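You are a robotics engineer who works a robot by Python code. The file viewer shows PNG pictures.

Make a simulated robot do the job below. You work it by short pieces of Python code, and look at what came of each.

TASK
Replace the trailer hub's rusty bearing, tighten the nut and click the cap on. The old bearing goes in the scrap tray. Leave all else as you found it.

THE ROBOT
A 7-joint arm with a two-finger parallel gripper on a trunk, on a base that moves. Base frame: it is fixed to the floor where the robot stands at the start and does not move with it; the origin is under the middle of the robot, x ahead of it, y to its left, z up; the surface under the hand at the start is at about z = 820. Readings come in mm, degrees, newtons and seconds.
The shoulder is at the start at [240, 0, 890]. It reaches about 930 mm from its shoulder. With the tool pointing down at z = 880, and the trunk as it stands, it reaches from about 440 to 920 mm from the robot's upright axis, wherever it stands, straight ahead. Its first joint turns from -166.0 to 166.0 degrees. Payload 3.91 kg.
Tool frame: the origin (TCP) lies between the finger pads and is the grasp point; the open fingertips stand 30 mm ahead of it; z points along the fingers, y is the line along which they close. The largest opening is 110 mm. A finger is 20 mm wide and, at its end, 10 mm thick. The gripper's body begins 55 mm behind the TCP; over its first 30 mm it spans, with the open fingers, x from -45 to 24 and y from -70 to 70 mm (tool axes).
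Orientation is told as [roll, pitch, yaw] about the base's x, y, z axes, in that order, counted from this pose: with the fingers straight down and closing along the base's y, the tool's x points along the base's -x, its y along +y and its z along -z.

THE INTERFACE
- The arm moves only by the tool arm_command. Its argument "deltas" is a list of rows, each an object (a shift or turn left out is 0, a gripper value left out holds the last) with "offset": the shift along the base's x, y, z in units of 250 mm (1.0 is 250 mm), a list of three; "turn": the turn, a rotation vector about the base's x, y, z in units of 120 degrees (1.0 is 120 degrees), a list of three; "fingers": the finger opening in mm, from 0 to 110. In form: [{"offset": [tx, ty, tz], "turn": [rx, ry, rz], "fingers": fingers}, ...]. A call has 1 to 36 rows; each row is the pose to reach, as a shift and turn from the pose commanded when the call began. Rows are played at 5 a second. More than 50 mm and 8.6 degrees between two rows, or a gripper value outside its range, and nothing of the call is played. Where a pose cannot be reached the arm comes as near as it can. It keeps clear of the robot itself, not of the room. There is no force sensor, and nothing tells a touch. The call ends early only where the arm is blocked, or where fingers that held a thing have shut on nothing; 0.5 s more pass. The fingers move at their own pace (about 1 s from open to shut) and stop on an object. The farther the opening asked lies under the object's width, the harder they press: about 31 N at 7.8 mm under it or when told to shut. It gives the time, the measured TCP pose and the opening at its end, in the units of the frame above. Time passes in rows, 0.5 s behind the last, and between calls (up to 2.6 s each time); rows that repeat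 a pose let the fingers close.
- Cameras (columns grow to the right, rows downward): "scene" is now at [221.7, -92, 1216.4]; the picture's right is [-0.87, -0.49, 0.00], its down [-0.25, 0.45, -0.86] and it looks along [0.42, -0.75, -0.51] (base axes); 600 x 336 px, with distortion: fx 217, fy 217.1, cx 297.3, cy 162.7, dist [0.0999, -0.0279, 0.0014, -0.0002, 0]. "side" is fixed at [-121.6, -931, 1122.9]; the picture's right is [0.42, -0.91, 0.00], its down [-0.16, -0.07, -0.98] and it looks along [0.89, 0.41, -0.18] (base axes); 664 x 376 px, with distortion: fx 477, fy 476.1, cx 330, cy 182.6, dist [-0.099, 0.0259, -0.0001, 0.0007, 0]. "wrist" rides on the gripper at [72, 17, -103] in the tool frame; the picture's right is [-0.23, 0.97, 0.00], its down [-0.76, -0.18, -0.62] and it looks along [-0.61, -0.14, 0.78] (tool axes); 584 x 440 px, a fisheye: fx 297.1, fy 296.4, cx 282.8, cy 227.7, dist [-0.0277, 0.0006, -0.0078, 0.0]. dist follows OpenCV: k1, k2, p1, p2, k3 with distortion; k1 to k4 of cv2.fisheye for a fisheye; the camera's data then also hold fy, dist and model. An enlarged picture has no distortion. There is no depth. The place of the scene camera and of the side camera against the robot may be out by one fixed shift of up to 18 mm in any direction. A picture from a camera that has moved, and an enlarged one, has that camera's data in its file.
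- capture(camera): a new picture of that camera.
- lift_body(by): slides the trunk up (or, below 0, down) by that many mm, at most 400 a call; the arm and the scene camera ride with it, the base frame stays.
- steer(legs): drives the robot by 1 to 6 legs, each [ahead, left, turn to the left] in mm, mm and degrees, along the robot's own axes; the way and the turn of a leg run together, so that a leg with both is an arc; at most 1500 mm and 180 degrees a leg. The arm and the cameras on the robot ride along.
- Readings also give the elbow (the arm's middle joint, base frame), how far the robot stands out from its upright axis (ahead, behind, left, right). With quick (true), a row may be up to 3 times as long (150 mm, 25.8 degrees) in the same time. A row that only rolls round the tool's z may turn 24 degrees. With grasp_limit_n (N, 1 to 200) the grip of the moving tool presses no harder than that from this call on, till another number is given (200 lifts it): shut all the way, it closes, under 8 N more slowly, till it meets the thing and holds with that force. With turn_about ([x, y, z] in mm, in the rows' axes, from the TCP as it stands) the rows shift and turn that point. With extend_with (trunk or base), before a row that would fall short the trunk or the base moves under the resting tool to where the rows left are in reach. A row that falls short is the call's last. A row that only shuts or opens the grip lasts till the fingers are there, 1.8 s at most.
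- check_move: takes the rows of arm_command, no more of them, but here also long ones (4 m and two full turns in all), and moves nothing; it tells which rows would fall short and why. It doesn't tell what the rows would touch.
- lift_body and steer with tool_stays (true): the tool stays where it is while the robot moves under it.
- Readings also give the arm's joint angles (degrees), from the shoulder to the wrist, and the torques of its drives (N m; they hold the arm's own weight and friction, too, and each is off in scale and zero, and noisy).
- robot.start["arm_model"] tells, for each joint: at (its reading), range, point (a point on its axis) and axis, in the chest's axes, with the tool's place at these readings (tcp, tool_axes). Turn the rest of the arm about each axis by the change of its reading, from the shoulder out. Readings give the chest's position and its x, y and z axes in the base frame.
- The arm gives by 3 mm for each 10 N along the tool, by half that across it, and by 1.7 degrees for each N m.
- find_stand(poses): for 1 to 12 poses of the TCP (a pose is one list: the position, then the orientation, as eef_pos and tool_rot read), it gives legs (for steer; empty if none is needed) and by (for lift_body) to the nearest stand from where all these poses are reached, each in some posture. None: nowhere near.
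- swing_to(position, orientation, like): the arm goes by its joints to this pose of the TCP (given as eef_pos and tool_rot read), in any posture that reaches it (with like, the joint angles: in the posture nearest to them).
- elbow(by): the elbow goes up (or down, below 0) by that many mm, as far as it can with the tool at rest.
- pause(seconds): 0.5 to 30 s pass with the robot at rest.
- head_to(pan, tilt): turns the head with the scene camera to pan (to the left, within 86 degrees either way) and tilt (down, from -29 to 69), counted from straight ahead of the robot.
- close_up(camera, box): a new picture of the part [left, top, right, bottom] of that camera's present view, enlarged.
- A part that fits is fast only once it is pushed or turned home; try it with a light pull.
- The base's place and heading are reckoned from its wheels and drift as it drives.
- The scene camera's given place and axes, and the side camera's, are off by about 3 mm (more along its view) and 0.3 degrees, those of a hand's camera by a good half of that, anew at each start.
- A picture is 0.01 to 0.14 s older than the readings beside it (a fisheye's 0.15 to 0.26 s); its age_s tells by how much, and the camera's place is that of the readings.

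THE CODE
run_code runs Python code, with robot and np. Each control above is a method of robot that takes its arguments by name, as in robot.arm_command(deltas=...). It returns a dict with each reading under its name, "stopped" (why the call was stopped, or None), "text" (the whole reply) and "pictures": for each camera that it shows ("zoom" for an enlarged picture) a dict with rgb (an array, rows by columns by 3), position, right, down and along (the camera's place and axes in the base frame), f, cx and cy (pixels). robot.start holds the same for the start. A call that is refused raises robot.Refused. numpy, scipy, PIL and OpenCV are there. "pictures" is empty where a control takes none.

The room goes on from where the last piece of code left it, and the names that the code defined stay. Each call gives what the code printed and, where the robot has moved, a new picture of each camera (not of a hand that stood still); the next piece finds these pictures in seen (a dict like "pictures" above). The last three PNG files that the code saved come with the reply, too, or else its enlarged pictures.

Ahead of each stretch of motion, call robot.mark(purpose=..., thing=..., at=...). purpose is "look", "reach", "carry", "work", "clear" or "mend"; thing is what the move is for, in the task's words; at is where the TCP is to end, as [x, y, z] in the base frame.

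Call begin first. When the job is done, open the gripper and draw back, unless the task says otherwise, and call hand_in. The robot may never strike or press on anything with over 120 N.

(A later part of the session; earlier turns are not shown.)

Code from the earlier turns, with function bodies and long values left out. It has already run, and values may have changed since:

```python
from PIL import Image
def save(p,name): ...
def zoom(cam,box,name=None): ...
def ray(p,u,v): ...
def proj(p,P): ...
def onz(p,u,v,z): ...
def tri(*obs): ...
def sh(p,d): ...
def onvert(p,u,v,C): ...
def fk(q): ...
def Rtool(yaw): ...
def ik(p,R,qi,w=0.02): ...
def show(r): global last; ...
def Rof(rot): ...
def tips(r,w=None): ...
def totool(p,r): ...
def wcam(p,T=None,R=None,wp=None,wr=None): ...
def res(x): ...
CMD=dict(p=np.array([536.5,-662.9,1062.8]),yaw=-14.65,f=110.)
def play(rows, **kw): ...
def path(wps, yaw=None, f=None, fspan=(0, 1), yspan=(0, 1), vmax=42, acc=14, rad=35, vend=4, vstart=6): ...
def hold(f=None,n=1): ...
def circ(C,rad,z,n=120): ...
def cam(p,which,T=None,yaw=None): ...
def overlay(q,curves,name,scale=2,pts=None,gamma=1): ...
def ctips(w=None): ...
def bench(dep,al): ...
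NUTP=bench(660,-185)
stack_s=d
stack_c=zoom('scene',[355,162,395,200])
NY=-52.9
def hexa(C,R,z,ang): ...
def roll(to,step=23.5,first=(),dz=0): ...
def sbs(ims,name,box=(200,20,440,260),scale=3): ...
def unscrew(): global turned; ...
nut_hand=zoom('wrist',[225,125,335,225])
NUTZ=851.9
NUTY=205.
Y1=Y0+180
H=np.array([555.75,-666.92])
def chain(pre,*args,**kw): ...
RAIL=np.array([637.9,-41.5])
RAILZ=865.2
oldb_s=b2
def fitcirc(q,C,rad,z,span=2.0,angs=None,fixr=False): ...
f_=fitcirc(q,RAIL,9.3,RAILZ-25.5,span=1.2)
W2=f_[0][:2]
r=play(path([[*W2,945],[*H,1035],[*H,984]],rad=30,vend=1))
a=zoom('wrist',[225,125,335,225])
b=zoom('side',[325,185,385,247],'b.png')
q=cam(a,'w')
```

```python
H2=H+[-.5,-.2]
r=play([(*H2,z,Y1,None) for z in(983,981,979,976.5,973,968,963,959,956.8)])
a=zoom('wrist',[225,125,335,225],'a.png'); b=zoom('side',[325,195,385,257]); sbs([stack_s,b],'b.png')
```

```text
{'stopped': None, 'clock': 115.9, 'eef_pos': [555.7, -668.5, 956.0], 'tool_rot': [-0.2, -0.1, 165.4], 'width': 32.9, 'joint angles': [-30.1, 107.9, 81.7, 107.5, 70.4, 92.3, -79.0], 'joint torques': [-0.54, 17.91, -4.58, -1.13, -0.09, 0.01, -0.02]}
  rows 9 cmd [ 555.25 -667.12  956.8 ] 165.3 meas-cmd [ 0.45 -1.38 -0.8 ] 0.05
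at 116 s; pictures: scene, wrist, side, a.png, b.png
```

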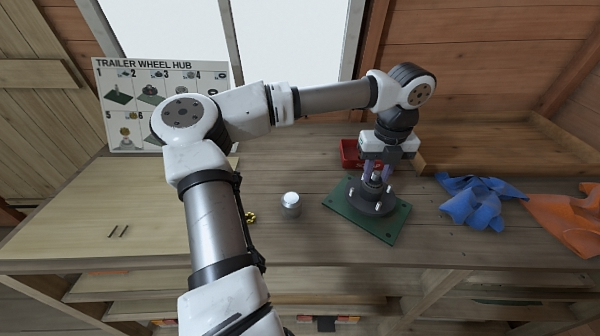

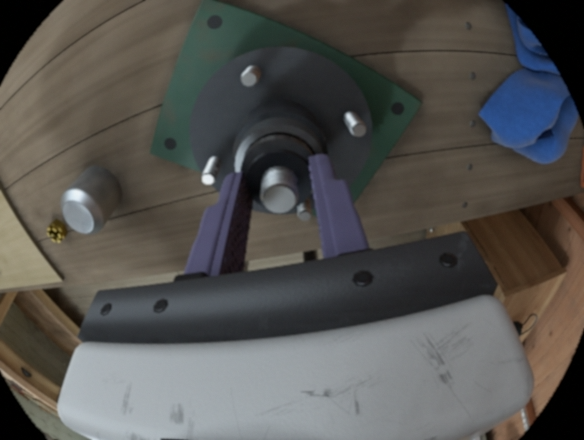

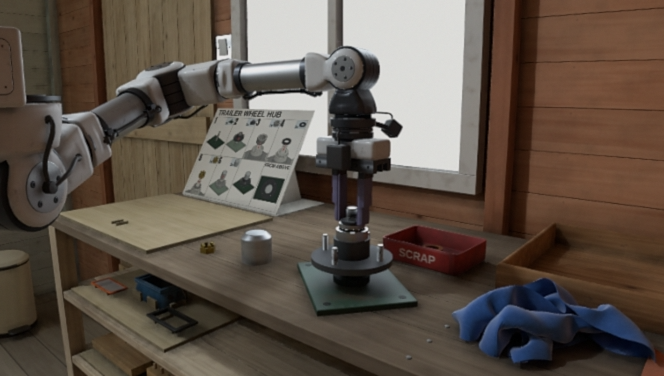

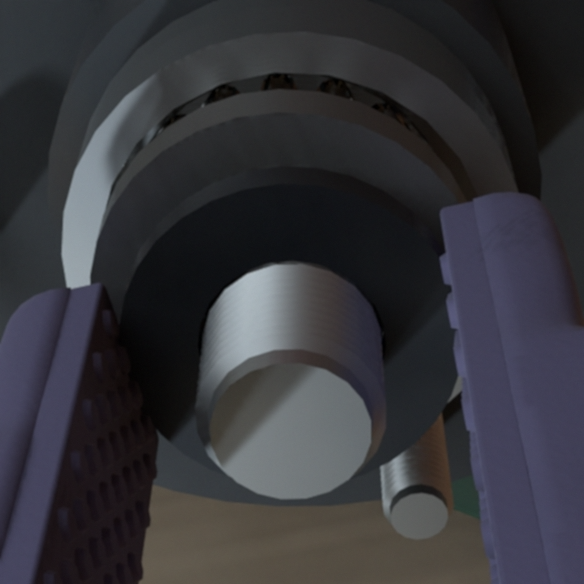

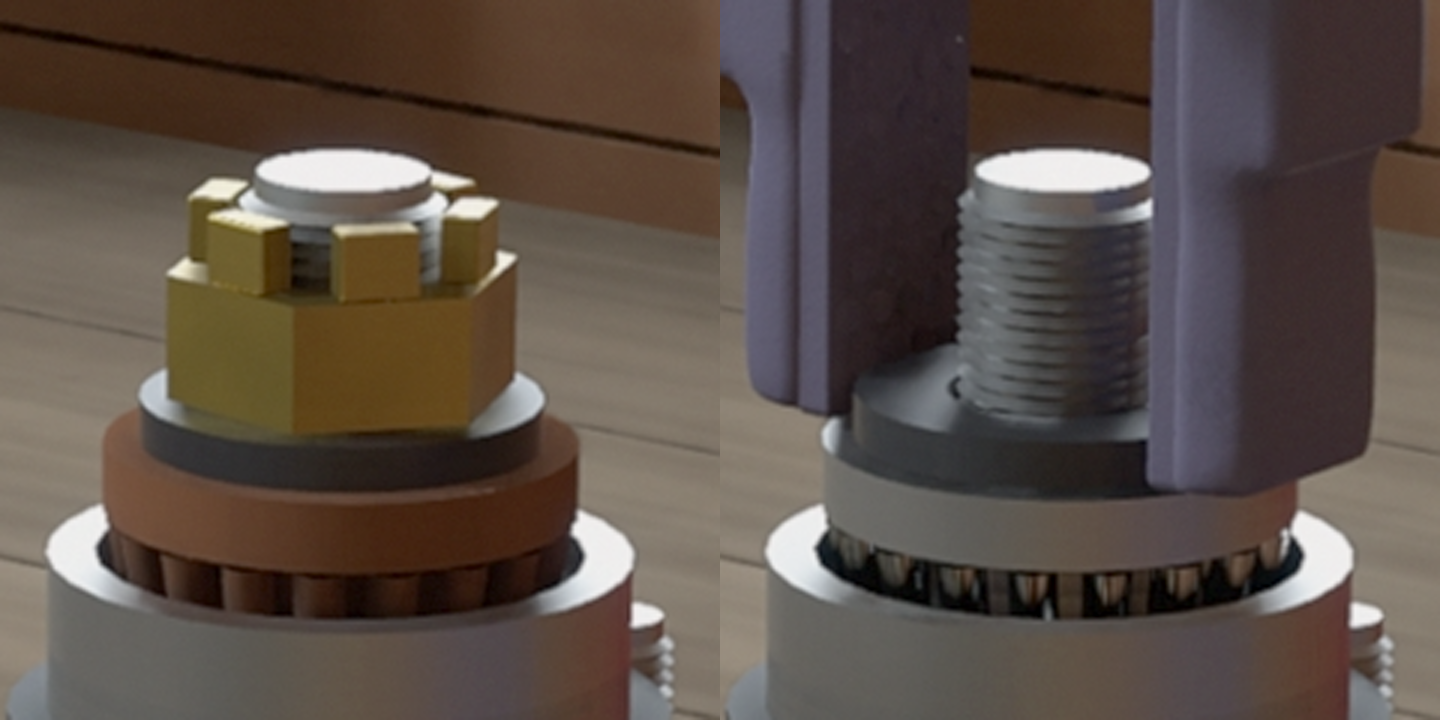

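```python
robot.mark(purpose='clear',thing='washer',at=[*H2,956.8])
r=play(hold(46))
robot.mark(purpose='reach',thing='nut',at=[*NUTP,NUTZ])
r=play(path([[*H2,1020],[*NUTP,970],[*NUTP,NUTZ+.4]],yaw=NUTY,yspan=(.15,.8),rad=30,vend=1))
robot.pause(seconds=0.5)
a=zoom('wrist',[225,125,335,225]); b=zoom('side',[325,195,385,257]); sbs([stack_s,b],'b.png')
Image.fromarray(np.hstack([nut_hand['rgb'],a['rgb']])).save('a.png')
```

```text
{'stopped': None, 'clock': 116.6, 'eef_pos': [555.6, -668.4, 956.0], 'tool_rot': [-0.2, -0.1, 165.4], 'width': 45.9, 'joint angles': [-30.1, 107.9, 81.7, 107.5, 70.4, 92.3, -79.0], 'joint torques': [-0.51, 18.58, -4.88, -1.41, -0.18, 0.1, 0.01]}
  rows 1 cmd [ 555.25 -667.12  956.8 ] 165.3 meas-cmd [ 0.35 -1.28 -0.8 ] 0.05
{'stopped': None, 'clock': 120.2, 'eef_pos': [590.5, -347.1, 850.9], 'tool_rot': [0.1, 0.0, -154.9], 'width': 45.9, 'joint angles': [-80.9, 95.1, 86.5, 126.7, 83.9, 89.6, -85.6], 'joint torques': [-0.55, 16.59, -4.65, 0.1, -0.18, 0.09, -0.02]}
  rows 16 cmd [ 591.23 -346.53  852.3 ] 205.0 meas-cmd [-0.73 -0.57 -1.4 ] 0.1
at 121 s; pictures: scene, wrist, side, b.png, a.png
```

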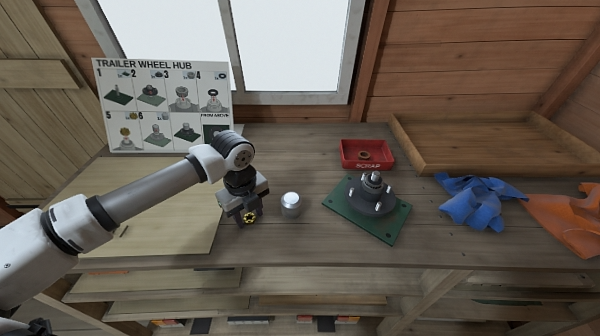

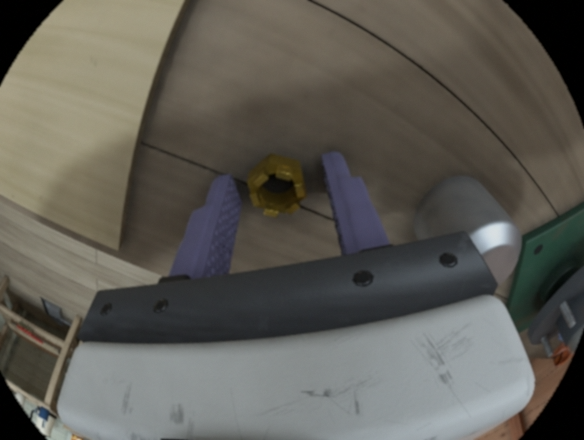

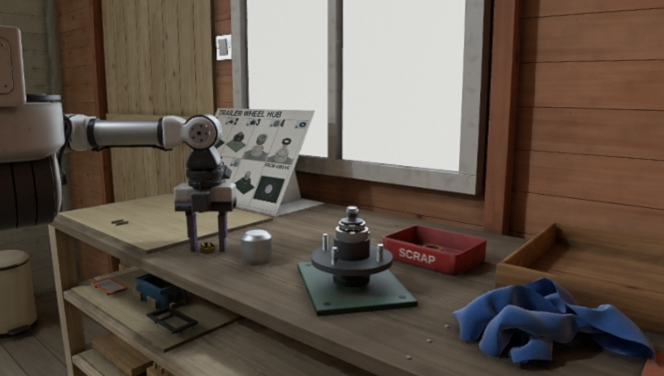

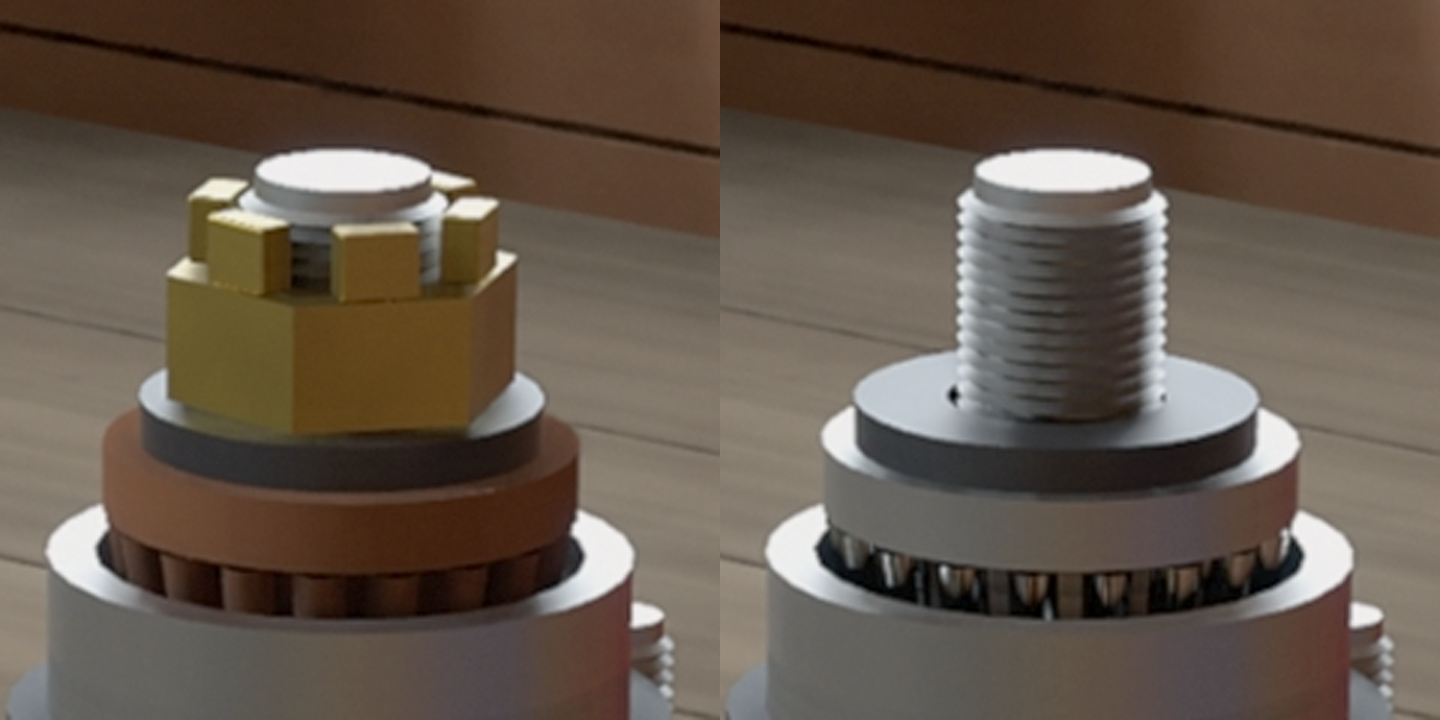

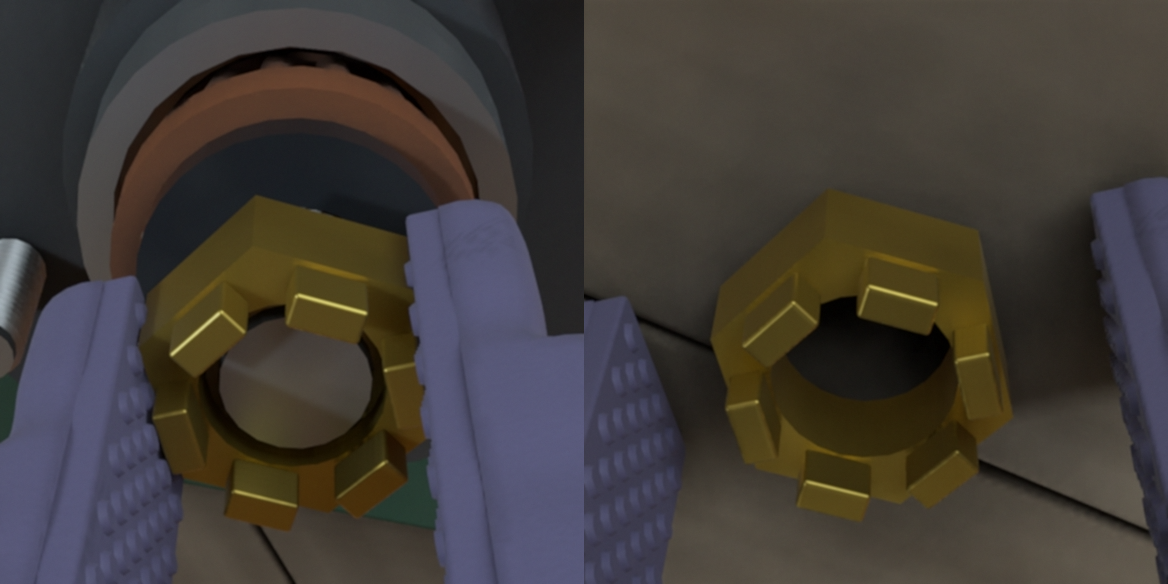

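```python
N2=NUTP+[.55,1.3]
r=play([(*N2,NUTZ+1.1,NUTY,None),(*N2,NUTZ+1.1,NUTY,0)])
assert 25<r['width']<27.5
robot.mark(purpose='carry',thing='nut',at=[*H,967])
r=play(path([[*N2,975],[*H,1040],[*H,985]],yaw=NY+300,yspan=(.15,.85),rad=30,vend=1))
robot.pause(seconds=0.5)
a=zoom('wrist',[225,115,335,225]); b=zoom('side',[325,185,385,247],'b.png'); c=zoom('scene',[355,158,395,196],'c.png')
q=cam(a,'w'); up_=CMD['yaw']-194
zb_=985-31.9
print('nut bore',fitcirc(q,H,8.8,zb_+11,span=1,angs=np.arange(up_+100,up_+260,3)),'spindle',fitcirc(q,H,7.4,949,span=1,angs=np.arange(up_+130,up_+230,3),fixr=True),'collar',fitcirc(q,H,25,915.5,span=1.2,angs=np.arange(up_-90,up_+90,3)),'bearing',fitcirc(q,H,20.3,925.6,span=1.2,angs=np.arange(up_-90,up_+90,3)),H)
overlay(q,[circ(H,7.4,949),circ(H,25,915.5),hexa(H,15.1,zb_,7.1),circ(H,8.8,zb_+11),circ(H,20.3,925.6)],'a.png',gamma=.7)
```

```text
{'stopped': None, 'clock': 121.6, 'eef_pos': [591.6, -345.4, 853.9], 'tool_rot': [0.1, 0.0, -154.9], 'width': 26.4, 'joint angles': [-81.1, 95.2, 86.4, 126.6, 83.7, 89.7, -85.3], 'joint torques': [-0.63, 17.26, -4.54, -0.24, -0.11, 0.1, 0.0]}
  rows 2 cmd [ 591.78 -345.23  853.  ] 205.0 meas-cmd [-0.18 -0.17  0.9 ] 0.1
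{'stopped': None, 'clock': 125.4, 'eef_pos': [555.7, -668.2, 984.6], 'tool_rot': [0.0, 0.1, -113.0], 'width': 26.4, 'joint angles': [-30.5, 112.6, 81.3, 105.4, 65.9, 92.0, -158.5], 'joint torques': [-0.84, 18.62, -4.74, -1.72, -0.24, 0.14, 0.03]}
  rows 16 cmd [ 555.75 -666.92  985.  ] 247.1 meas-cmd [-0.05 -1.28 -0.4 ] -0.1
nut bore (array([ 555.72, -667.48,    9.02]), 42, 51) spindle (array([ 555.08, -667.64,    7.4 ]), 18, 19) collar (array([ 555.19, -667.86,   25.19]), 38, 58) bearing (array([ 555.8 , -667.45,   20.43]), 22, 44) [ 555.75 -666.92]
at 126 s; pictures: scene, wrist, side, b.png, c.png, a.png
```

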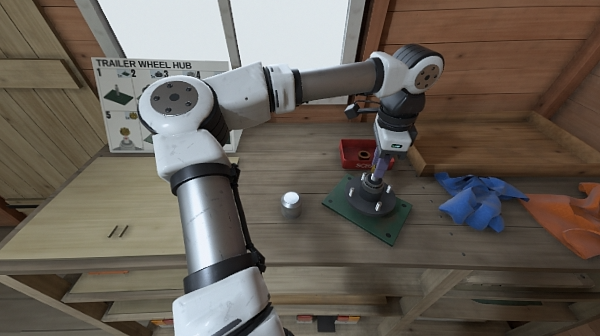

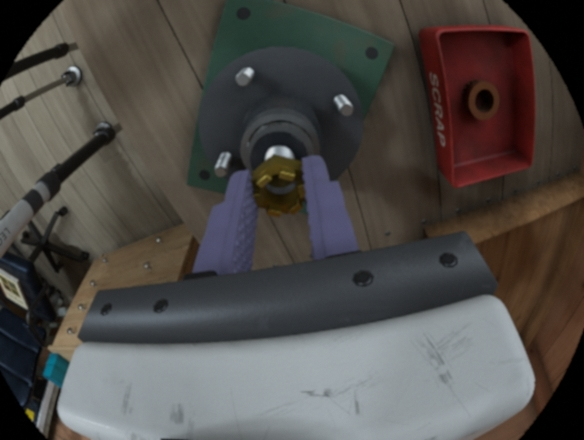

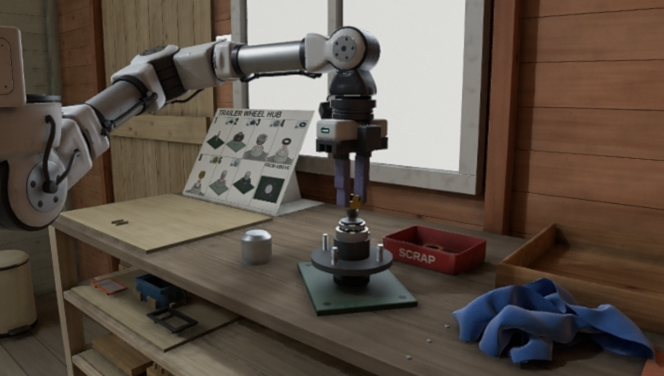

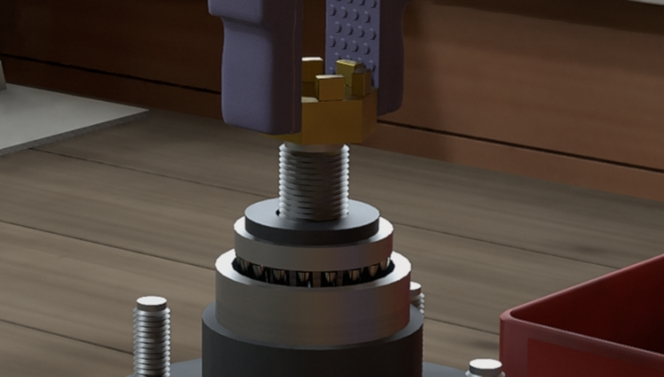

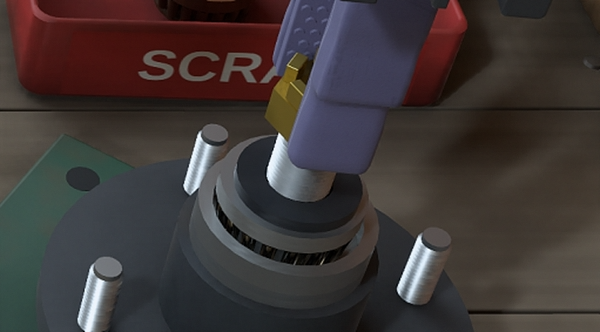

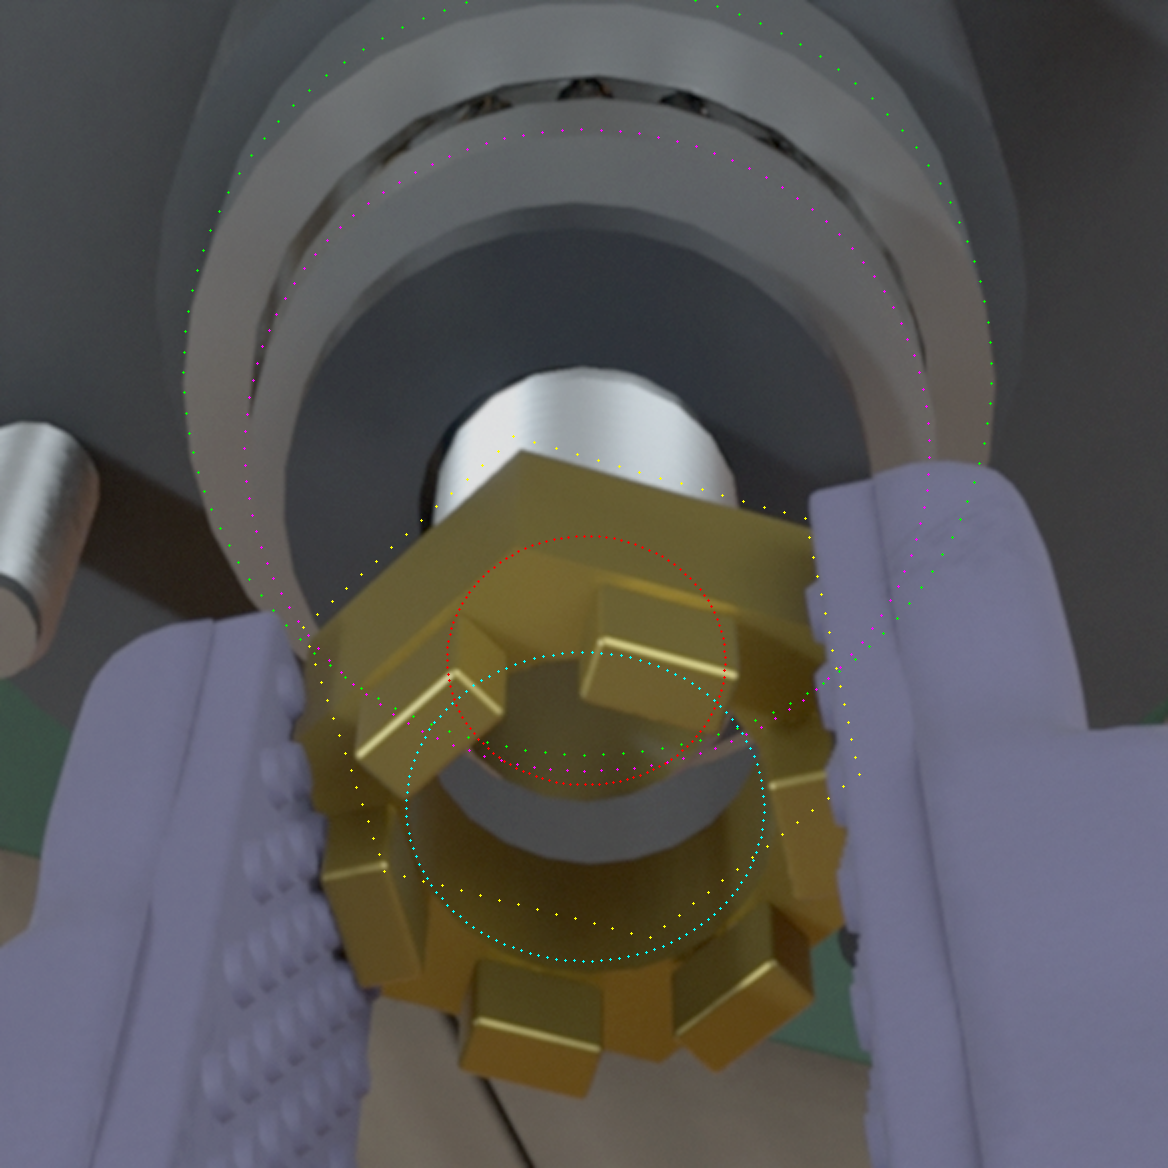

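```python
qs=cam(b,'s'); qq=dict(qs); qq['rgb']=b['rgb'][30:270,200:440]; qq['cx']=b['cx']-200; qq['cy']=b['cy']-30
overlay(qq,[hexa(H,15.2,zb_,7.1),hexa(H,15.2,zb_+11,7.1),circ(H,7.4,949.5),circ(H,17.2,929.7)],'a.png',scale=4,pts=ctips(),gamma=.6)
qq=dict(cam(stack_s,'s')); qq['rgb']=stack_s['rgb'][30:270,200:440]; qq['cx']-=200; qq['cy']-=30
overlay(qq,[hexa(H,15.2,929.7,7.1),hexa(H,15.2,940.7,7.1),circ(H,7.4,949.5),circ(H,17.2,929.7)],'b.png',scale=4,gamma=.6)
```

```text
at 126 s; pictures: a.png, b.png
```

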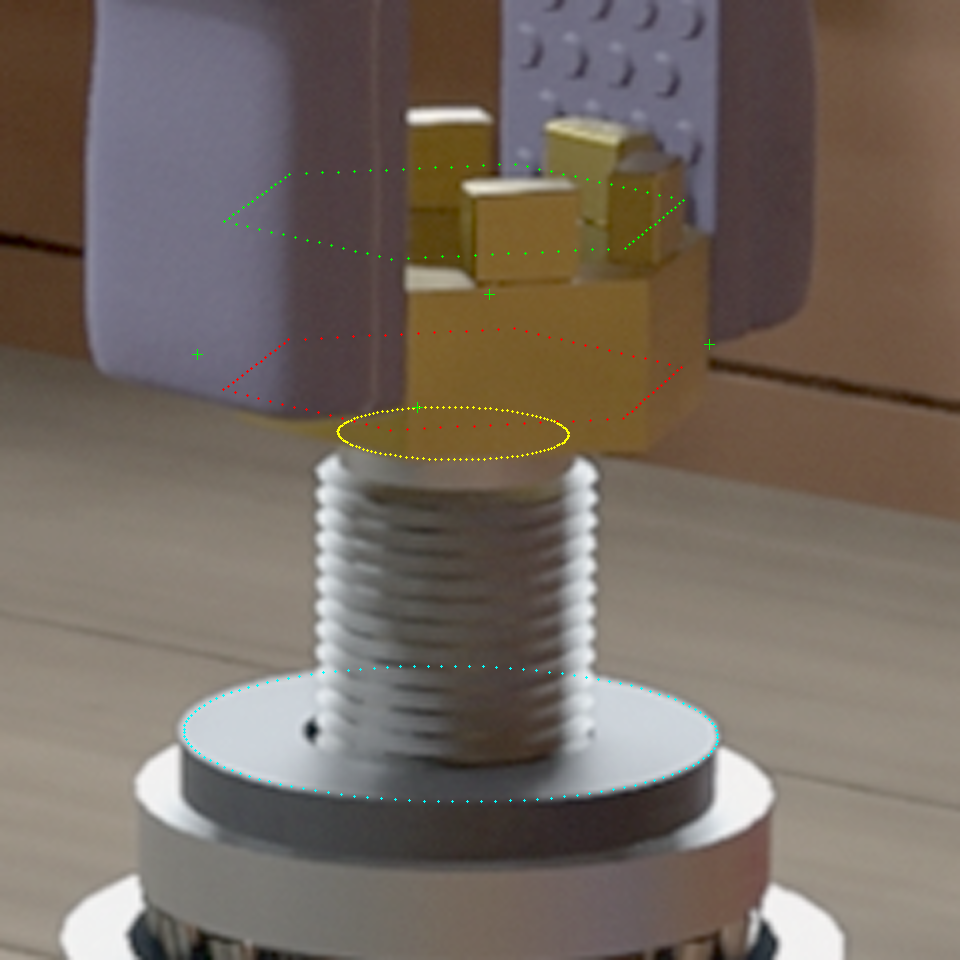

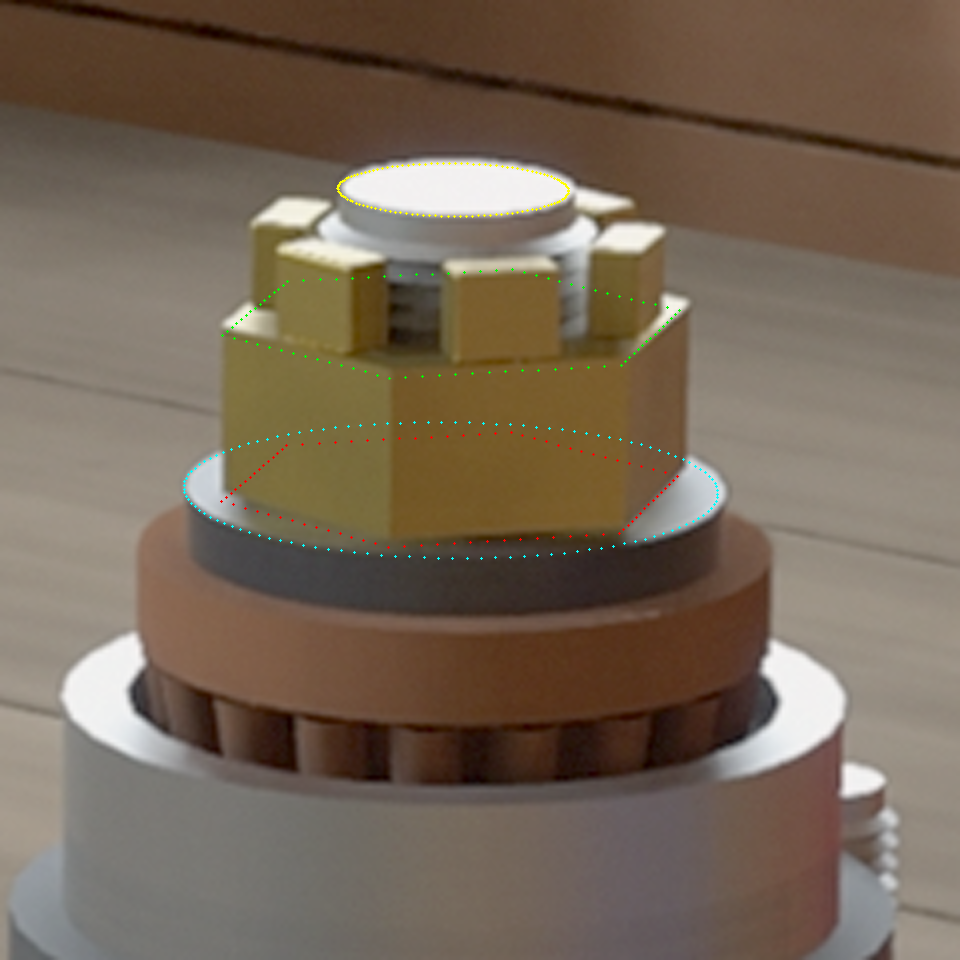

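```python
H3=H+[.2,1.0]
r=play([(*H3,z,NY+300,None) for z in(984.6,983,980.5,977,973,970,967.8)])
a=zoom('wrist',[225,125,335,225],'a.png'); b=zoom('side',[325,195,385,257]); sbs([stack_s,b],'b.png')
```

```text
{'stopped': None, 'clock': 127.4, 'eef_pos': [556.4, -666.3, 970.3], 'tool_rot': [0.1, 0.1, -113.0], 'width': 26.4, 'joint angles': [-30.7, 111.7, 82.6, 106.6, 67.2, 90.6, -159.0], 'joint torques': [-0.53, 15.93, -3.34, -1.16, -0.34, -0.02, 0.06]}
  rows 7 cmd [ 555.95 -665.92  967.8 ] 247.1 meas-cmd [ 0.45 -0.38  2.5 ] -0.1
at 127 s; pictures: scene, wrist, side, a.png, b.png
```

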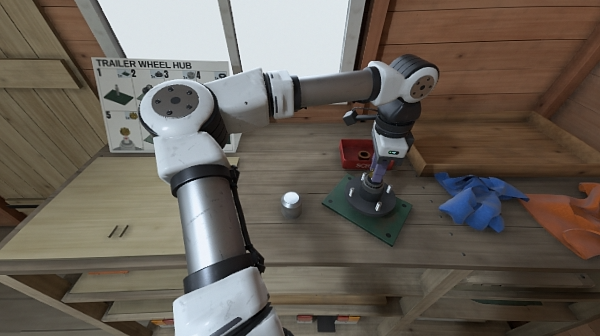

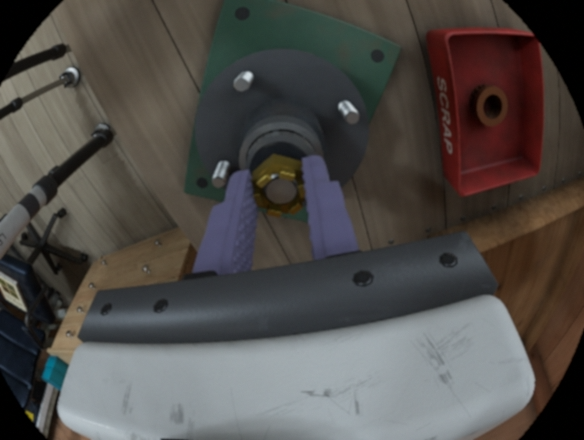

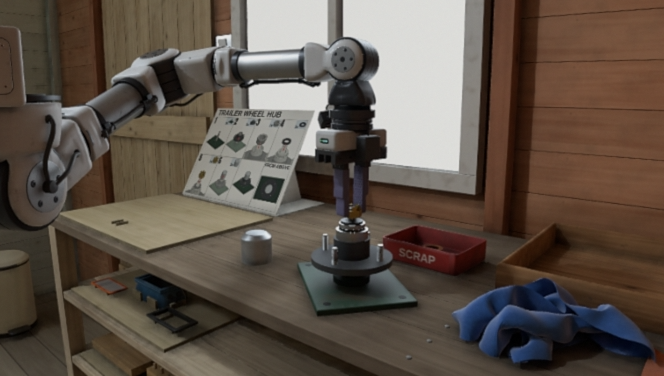

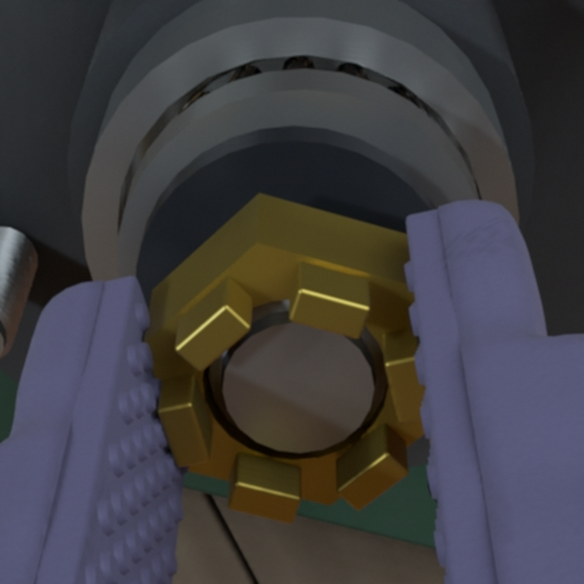

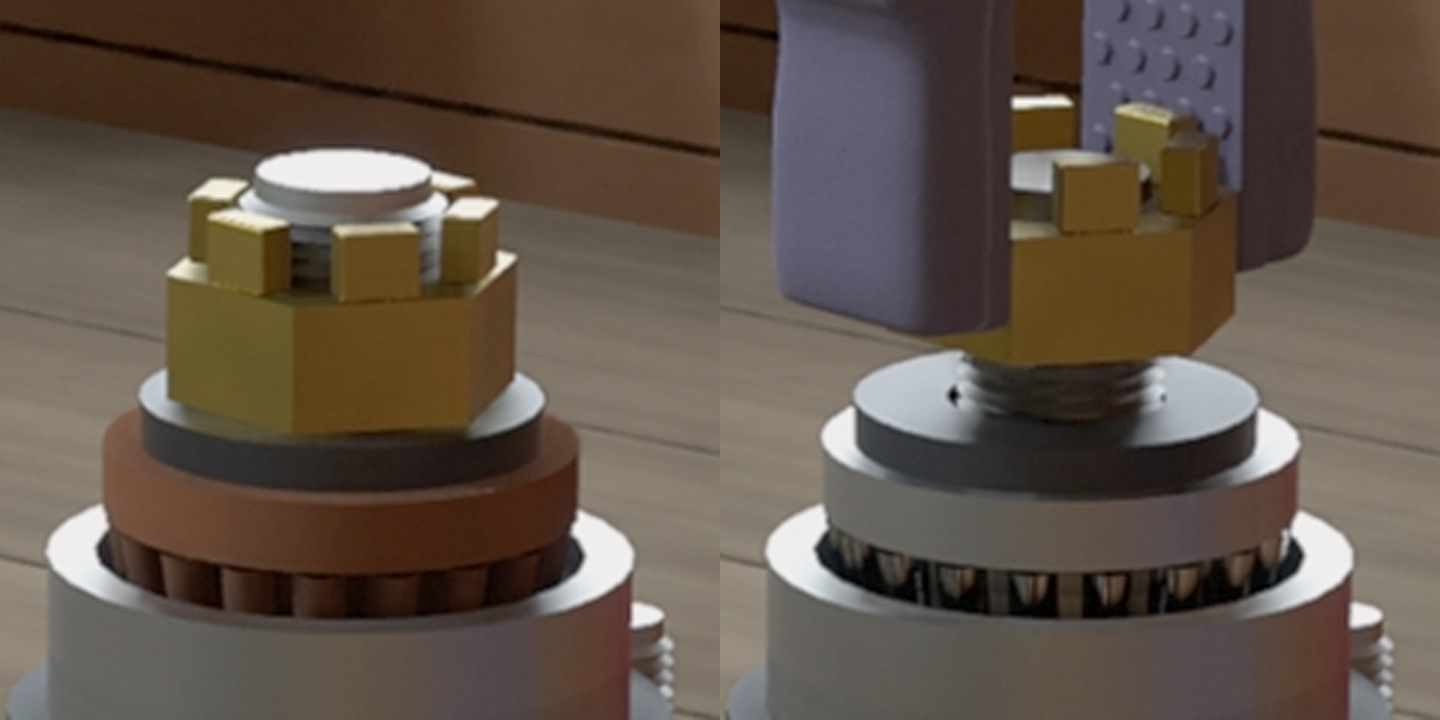

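```python
robot.mark(purpose='work',thing='nut',at=[*H,967])
ev=lambda y:1.2*np.array([np.cos(np.radians(y-180)),np.sin(np.radians(y-180))])
A=H3-ev(NY+300); print(A)
rows=[(*(A+ev(y)),z,y,None) for _,_,z,y,_ in roll(NY,first=(8,16),dz=-.8)]
r=play(rows); on=300
a=zoom('wrist',[225,125,335,225],'a.png'); b=zoom('side',[325,195,385,257]); sbs([stack_s,b],'b.png')
c=zoom('scene',[355,162,395,200]); sbs([stack_c,c],'c.png',box=(190,20,430,260))
```

```text
[ 555.48 -667.03]
{'stopped': None, 'clock': 130.6, 'eef_pos': [553.1, -667.1, 967.5], 'tool_rot': [0.0, 0.2, -52.6], 'width': 26.4, 'joint angles': [-28.4, 101.0, 75.2, 106.8, 74.8, 100.8, 136.8], 'joint torques': [-0.25, 17.13, -3.93, -0.91, 0.45, -0.31, 0.08]}
  rows 14 cmd [ 554.76 -666.07  967.  ] -52.9 meas-cmd [-1.66 -1.03  0.5 ] 0.3
at 131 s; pictures: scene, wrist, side, a.png, b.png, c.png
```

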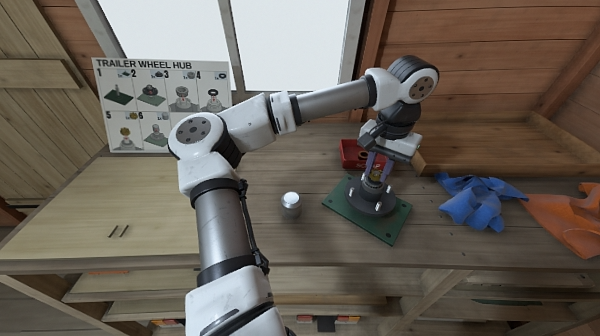

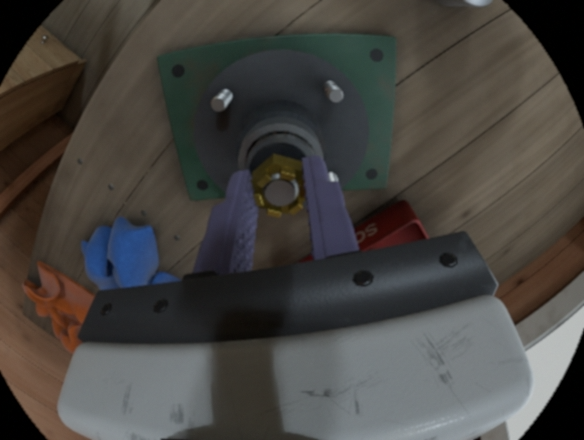

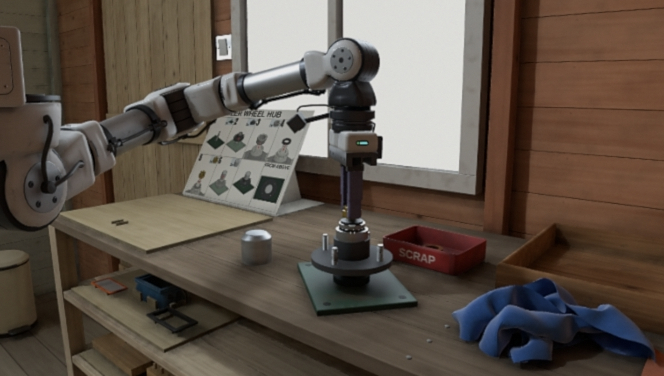

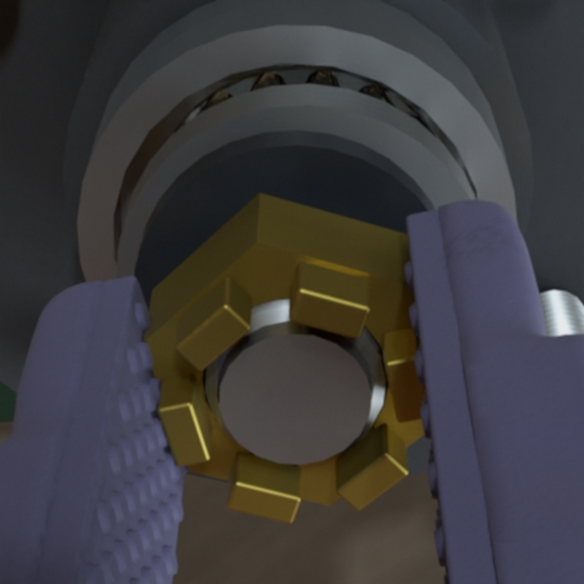

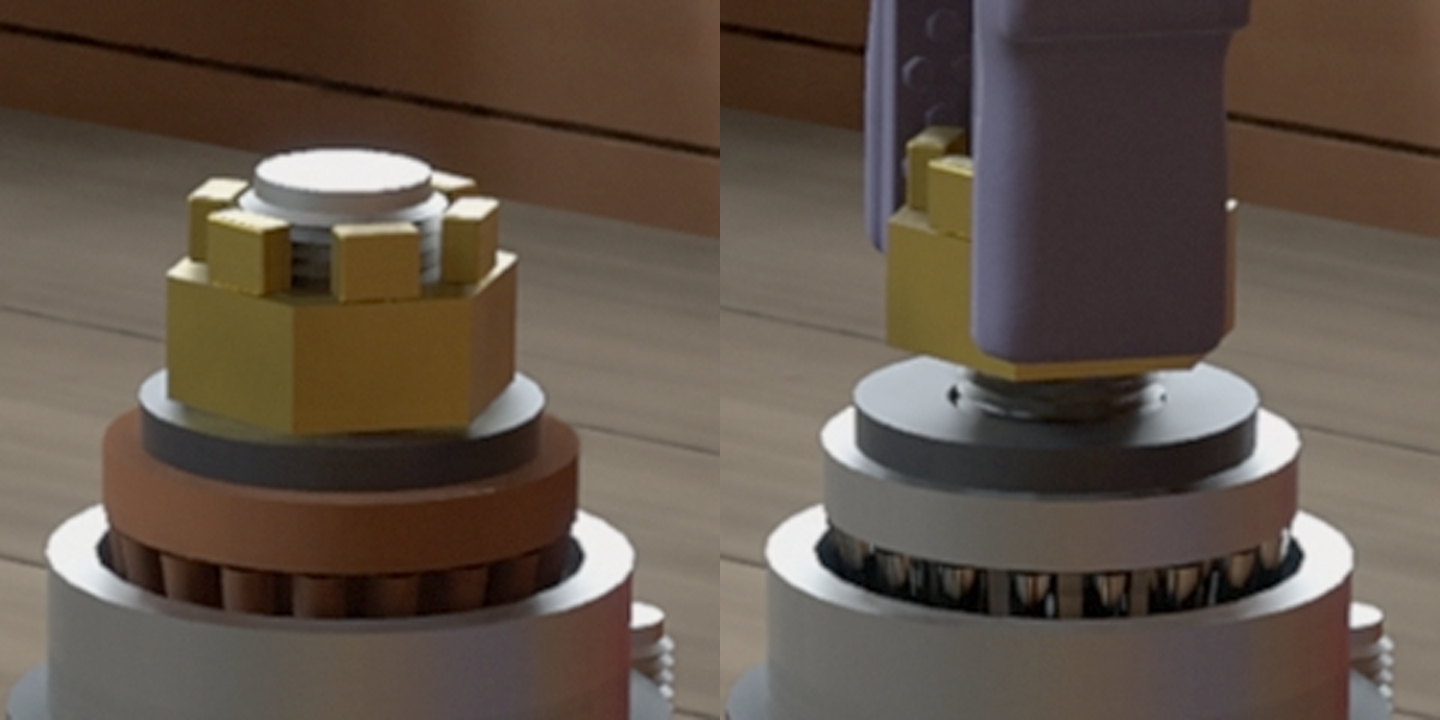

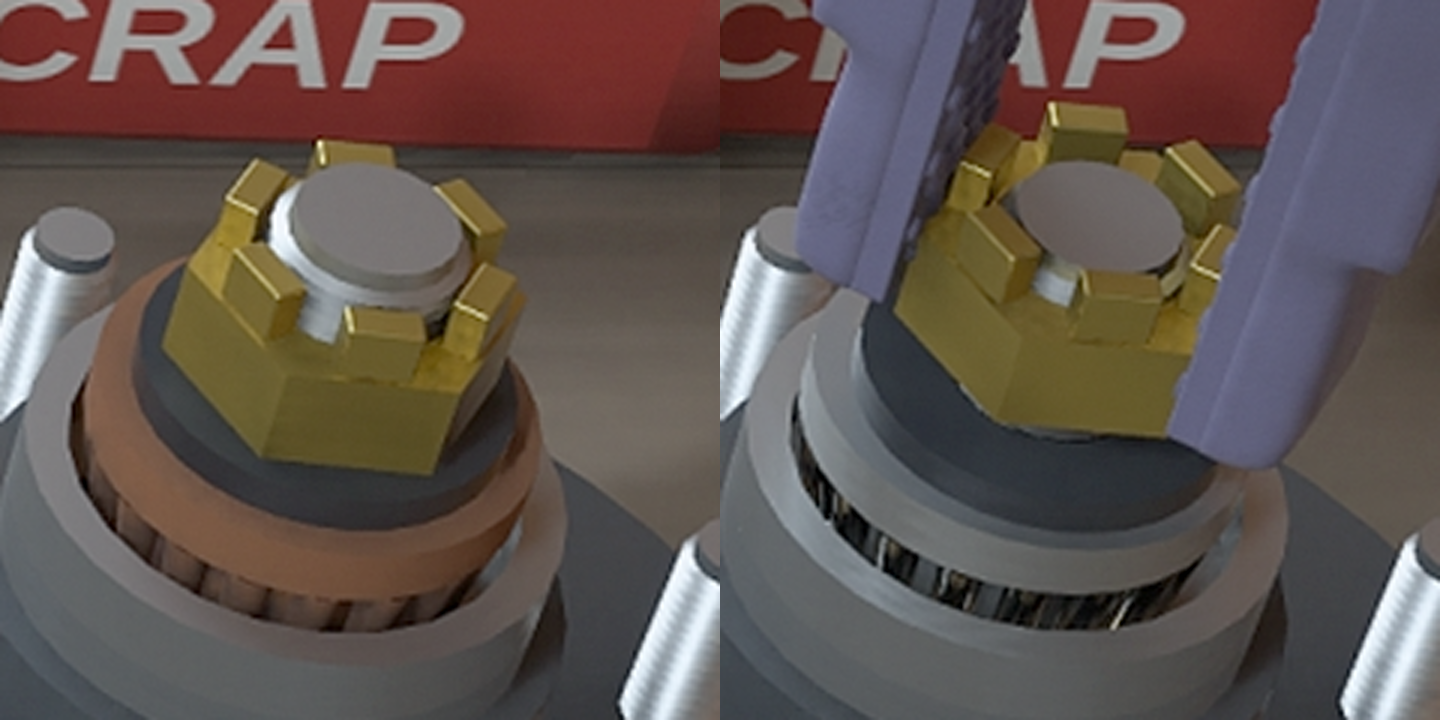

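```python
HN=np.array([555.65,-666.85]); hgt=4.5
def rewind(to=NY+300):
    rows=roll(to,dz=962.2+hgt-CMD['p'][2]); p0=CMD['p'][:2].copy(); n=len(rows)
    rows=[(*(p0+(HN-p0)*(i+1)/n),z,y,None) for i,(_,_,z,y,_) in enumerate(rows)]
    return play(hold(38)+rows)
for i in range(3):
    robot.mark(purpose='work',thing='nut',at=[*HN,962.2+hgt-1.25])
    rewind()
    r=play(hold(0)+roll(NY,first=(14,),dz=-1.4)); on+=300; hgt-=1.25
    if r['stopped'] or abs(r['width']-26.2)>.6 or abs(r['joint torques'][6])>.2: break
a=zoom('wrist',[225,125,335,225],'a.png'); b=zoom('side',[325,195,385,257]); sbs([stack_s,b],'b.png')
c=zoom('scene',[355,162,395,200]); sbs([stack_c,c],'c.png',box=(190,20,430,260)); print(on,hgt)
```

```text
{'stopped': None, 'clock': 134.5, 'eef_pos': [555.5, -667.1, 966.8], 'tool_rot': [0.0, 0.0, -112.9], 'width': 38.3, 'joint angles': [-30.7, 112.6, 83.5, 106.9, 66.6, 89.3, -159.1], 'joint torques': [-0.87, 18.27, -4.84, -1.8, -0.27, 0.18, 0.06]}
  rows 14 cmd [ 555.65 -666.85  966.7 ] 247.1 meas-cmd [-0.15 -0.25  0.1 ] 0.0
{'stopped': None, 'clock': 138.4, 'eef_pos': [554.4, -666.4, 965.8], 'tool_rot': [0.1, 0.0, -53.2], 'width': 26.2, 'joint angles': [-28.8, 102.2, 76.5, 106.9, 74.2, 99.1, 137.8], 'joint torques': [-0.69, 17.55, -4.16, -0.69, -0.24, 0.28, 0.02]}
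  rows 15 cmd [ 555.65 -666.85  965.3 ] -52.9 meas-cmd [-1.25  0.45  0.5 ] -0.3
{'stopped': None, 'clock': 141.9, 'eef_pos': [555.6, -668.2, 965.2], 'tool_rot': [0.1, 0.0, -112.7], 'width': 38.2, 'joint angles': [-30.6, 110.9, 82.6, 107.0, 68.1, 90.5, -159.9], 'joint torques': [-0.19, 18.63, -4.47, -1.63, -0.3, 0.13, 0.05]}
  rows 14 cmd [ 555.65 -666.85  965.45] 247.1 meas-cmd [-0.05 -1.35 -0.25] 0.2
{'stopped': None, 'clock': 145.7, 'eef_pos': [554.8, -667.9, 963.2], 'tool_rot': [0.2, 0.0, -52.8], 'width': 26.2, 'joint angles': [-28.4, 100.6, 75.7, 107.1, 75.5, 100.4, 136.8], 'joint torques': [0.1, 19.27, -4.86, -0.94, -0.24, 0.05, -0.01]}
  rows 15 cmd [ 555.65 -666.85  964.05] -52.9 meas-cmd [-0.85 -1.05 -0.85] 0.1
{'stopped': None, 'clock': 149.6, 'eef_pos': [554.5, -666.6, 964.0], 'tool_rot': [0.0, -0.1, -112.8], 'width': 38.0, 'joint angles': [-30.8, 112.5, 83.8, 106.9, 66.7, 89.0, -159.0], 'joint torques': [-0.64, 18.55, -4.32, -1.78, -0.3, 0.05, 0.0]}
  rows 14 cmd [ 555.65 -666.85  964.2 ] 247.1 meas-cmd [-1.15  0.25 -0.2 ] 0.1
{'stopped': None, 'clock': 153.5, 'eef_pos': [554.9, -668.7, 963.0], 'tool_rot': [-0.1, -0.1, -53.2], 'width': 25.9, 'joint angles': [-28.9, 101.9, 76.7, 107.1, 74.4, 98.9, 137.7], 'joint torques': [-0.62, 19.11, -5.08, -1.91, 0.72, 0.01, 0.01]}
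  rows 15 cmd [ 555.65 -666.85  962.8 ] -52.9 meas-cmd [-0.75 -1.85  0.2 ] -0.3
1200 0.75
at 153 s; pictures: scene, wrist, side, a.png, b.png, c.png
```

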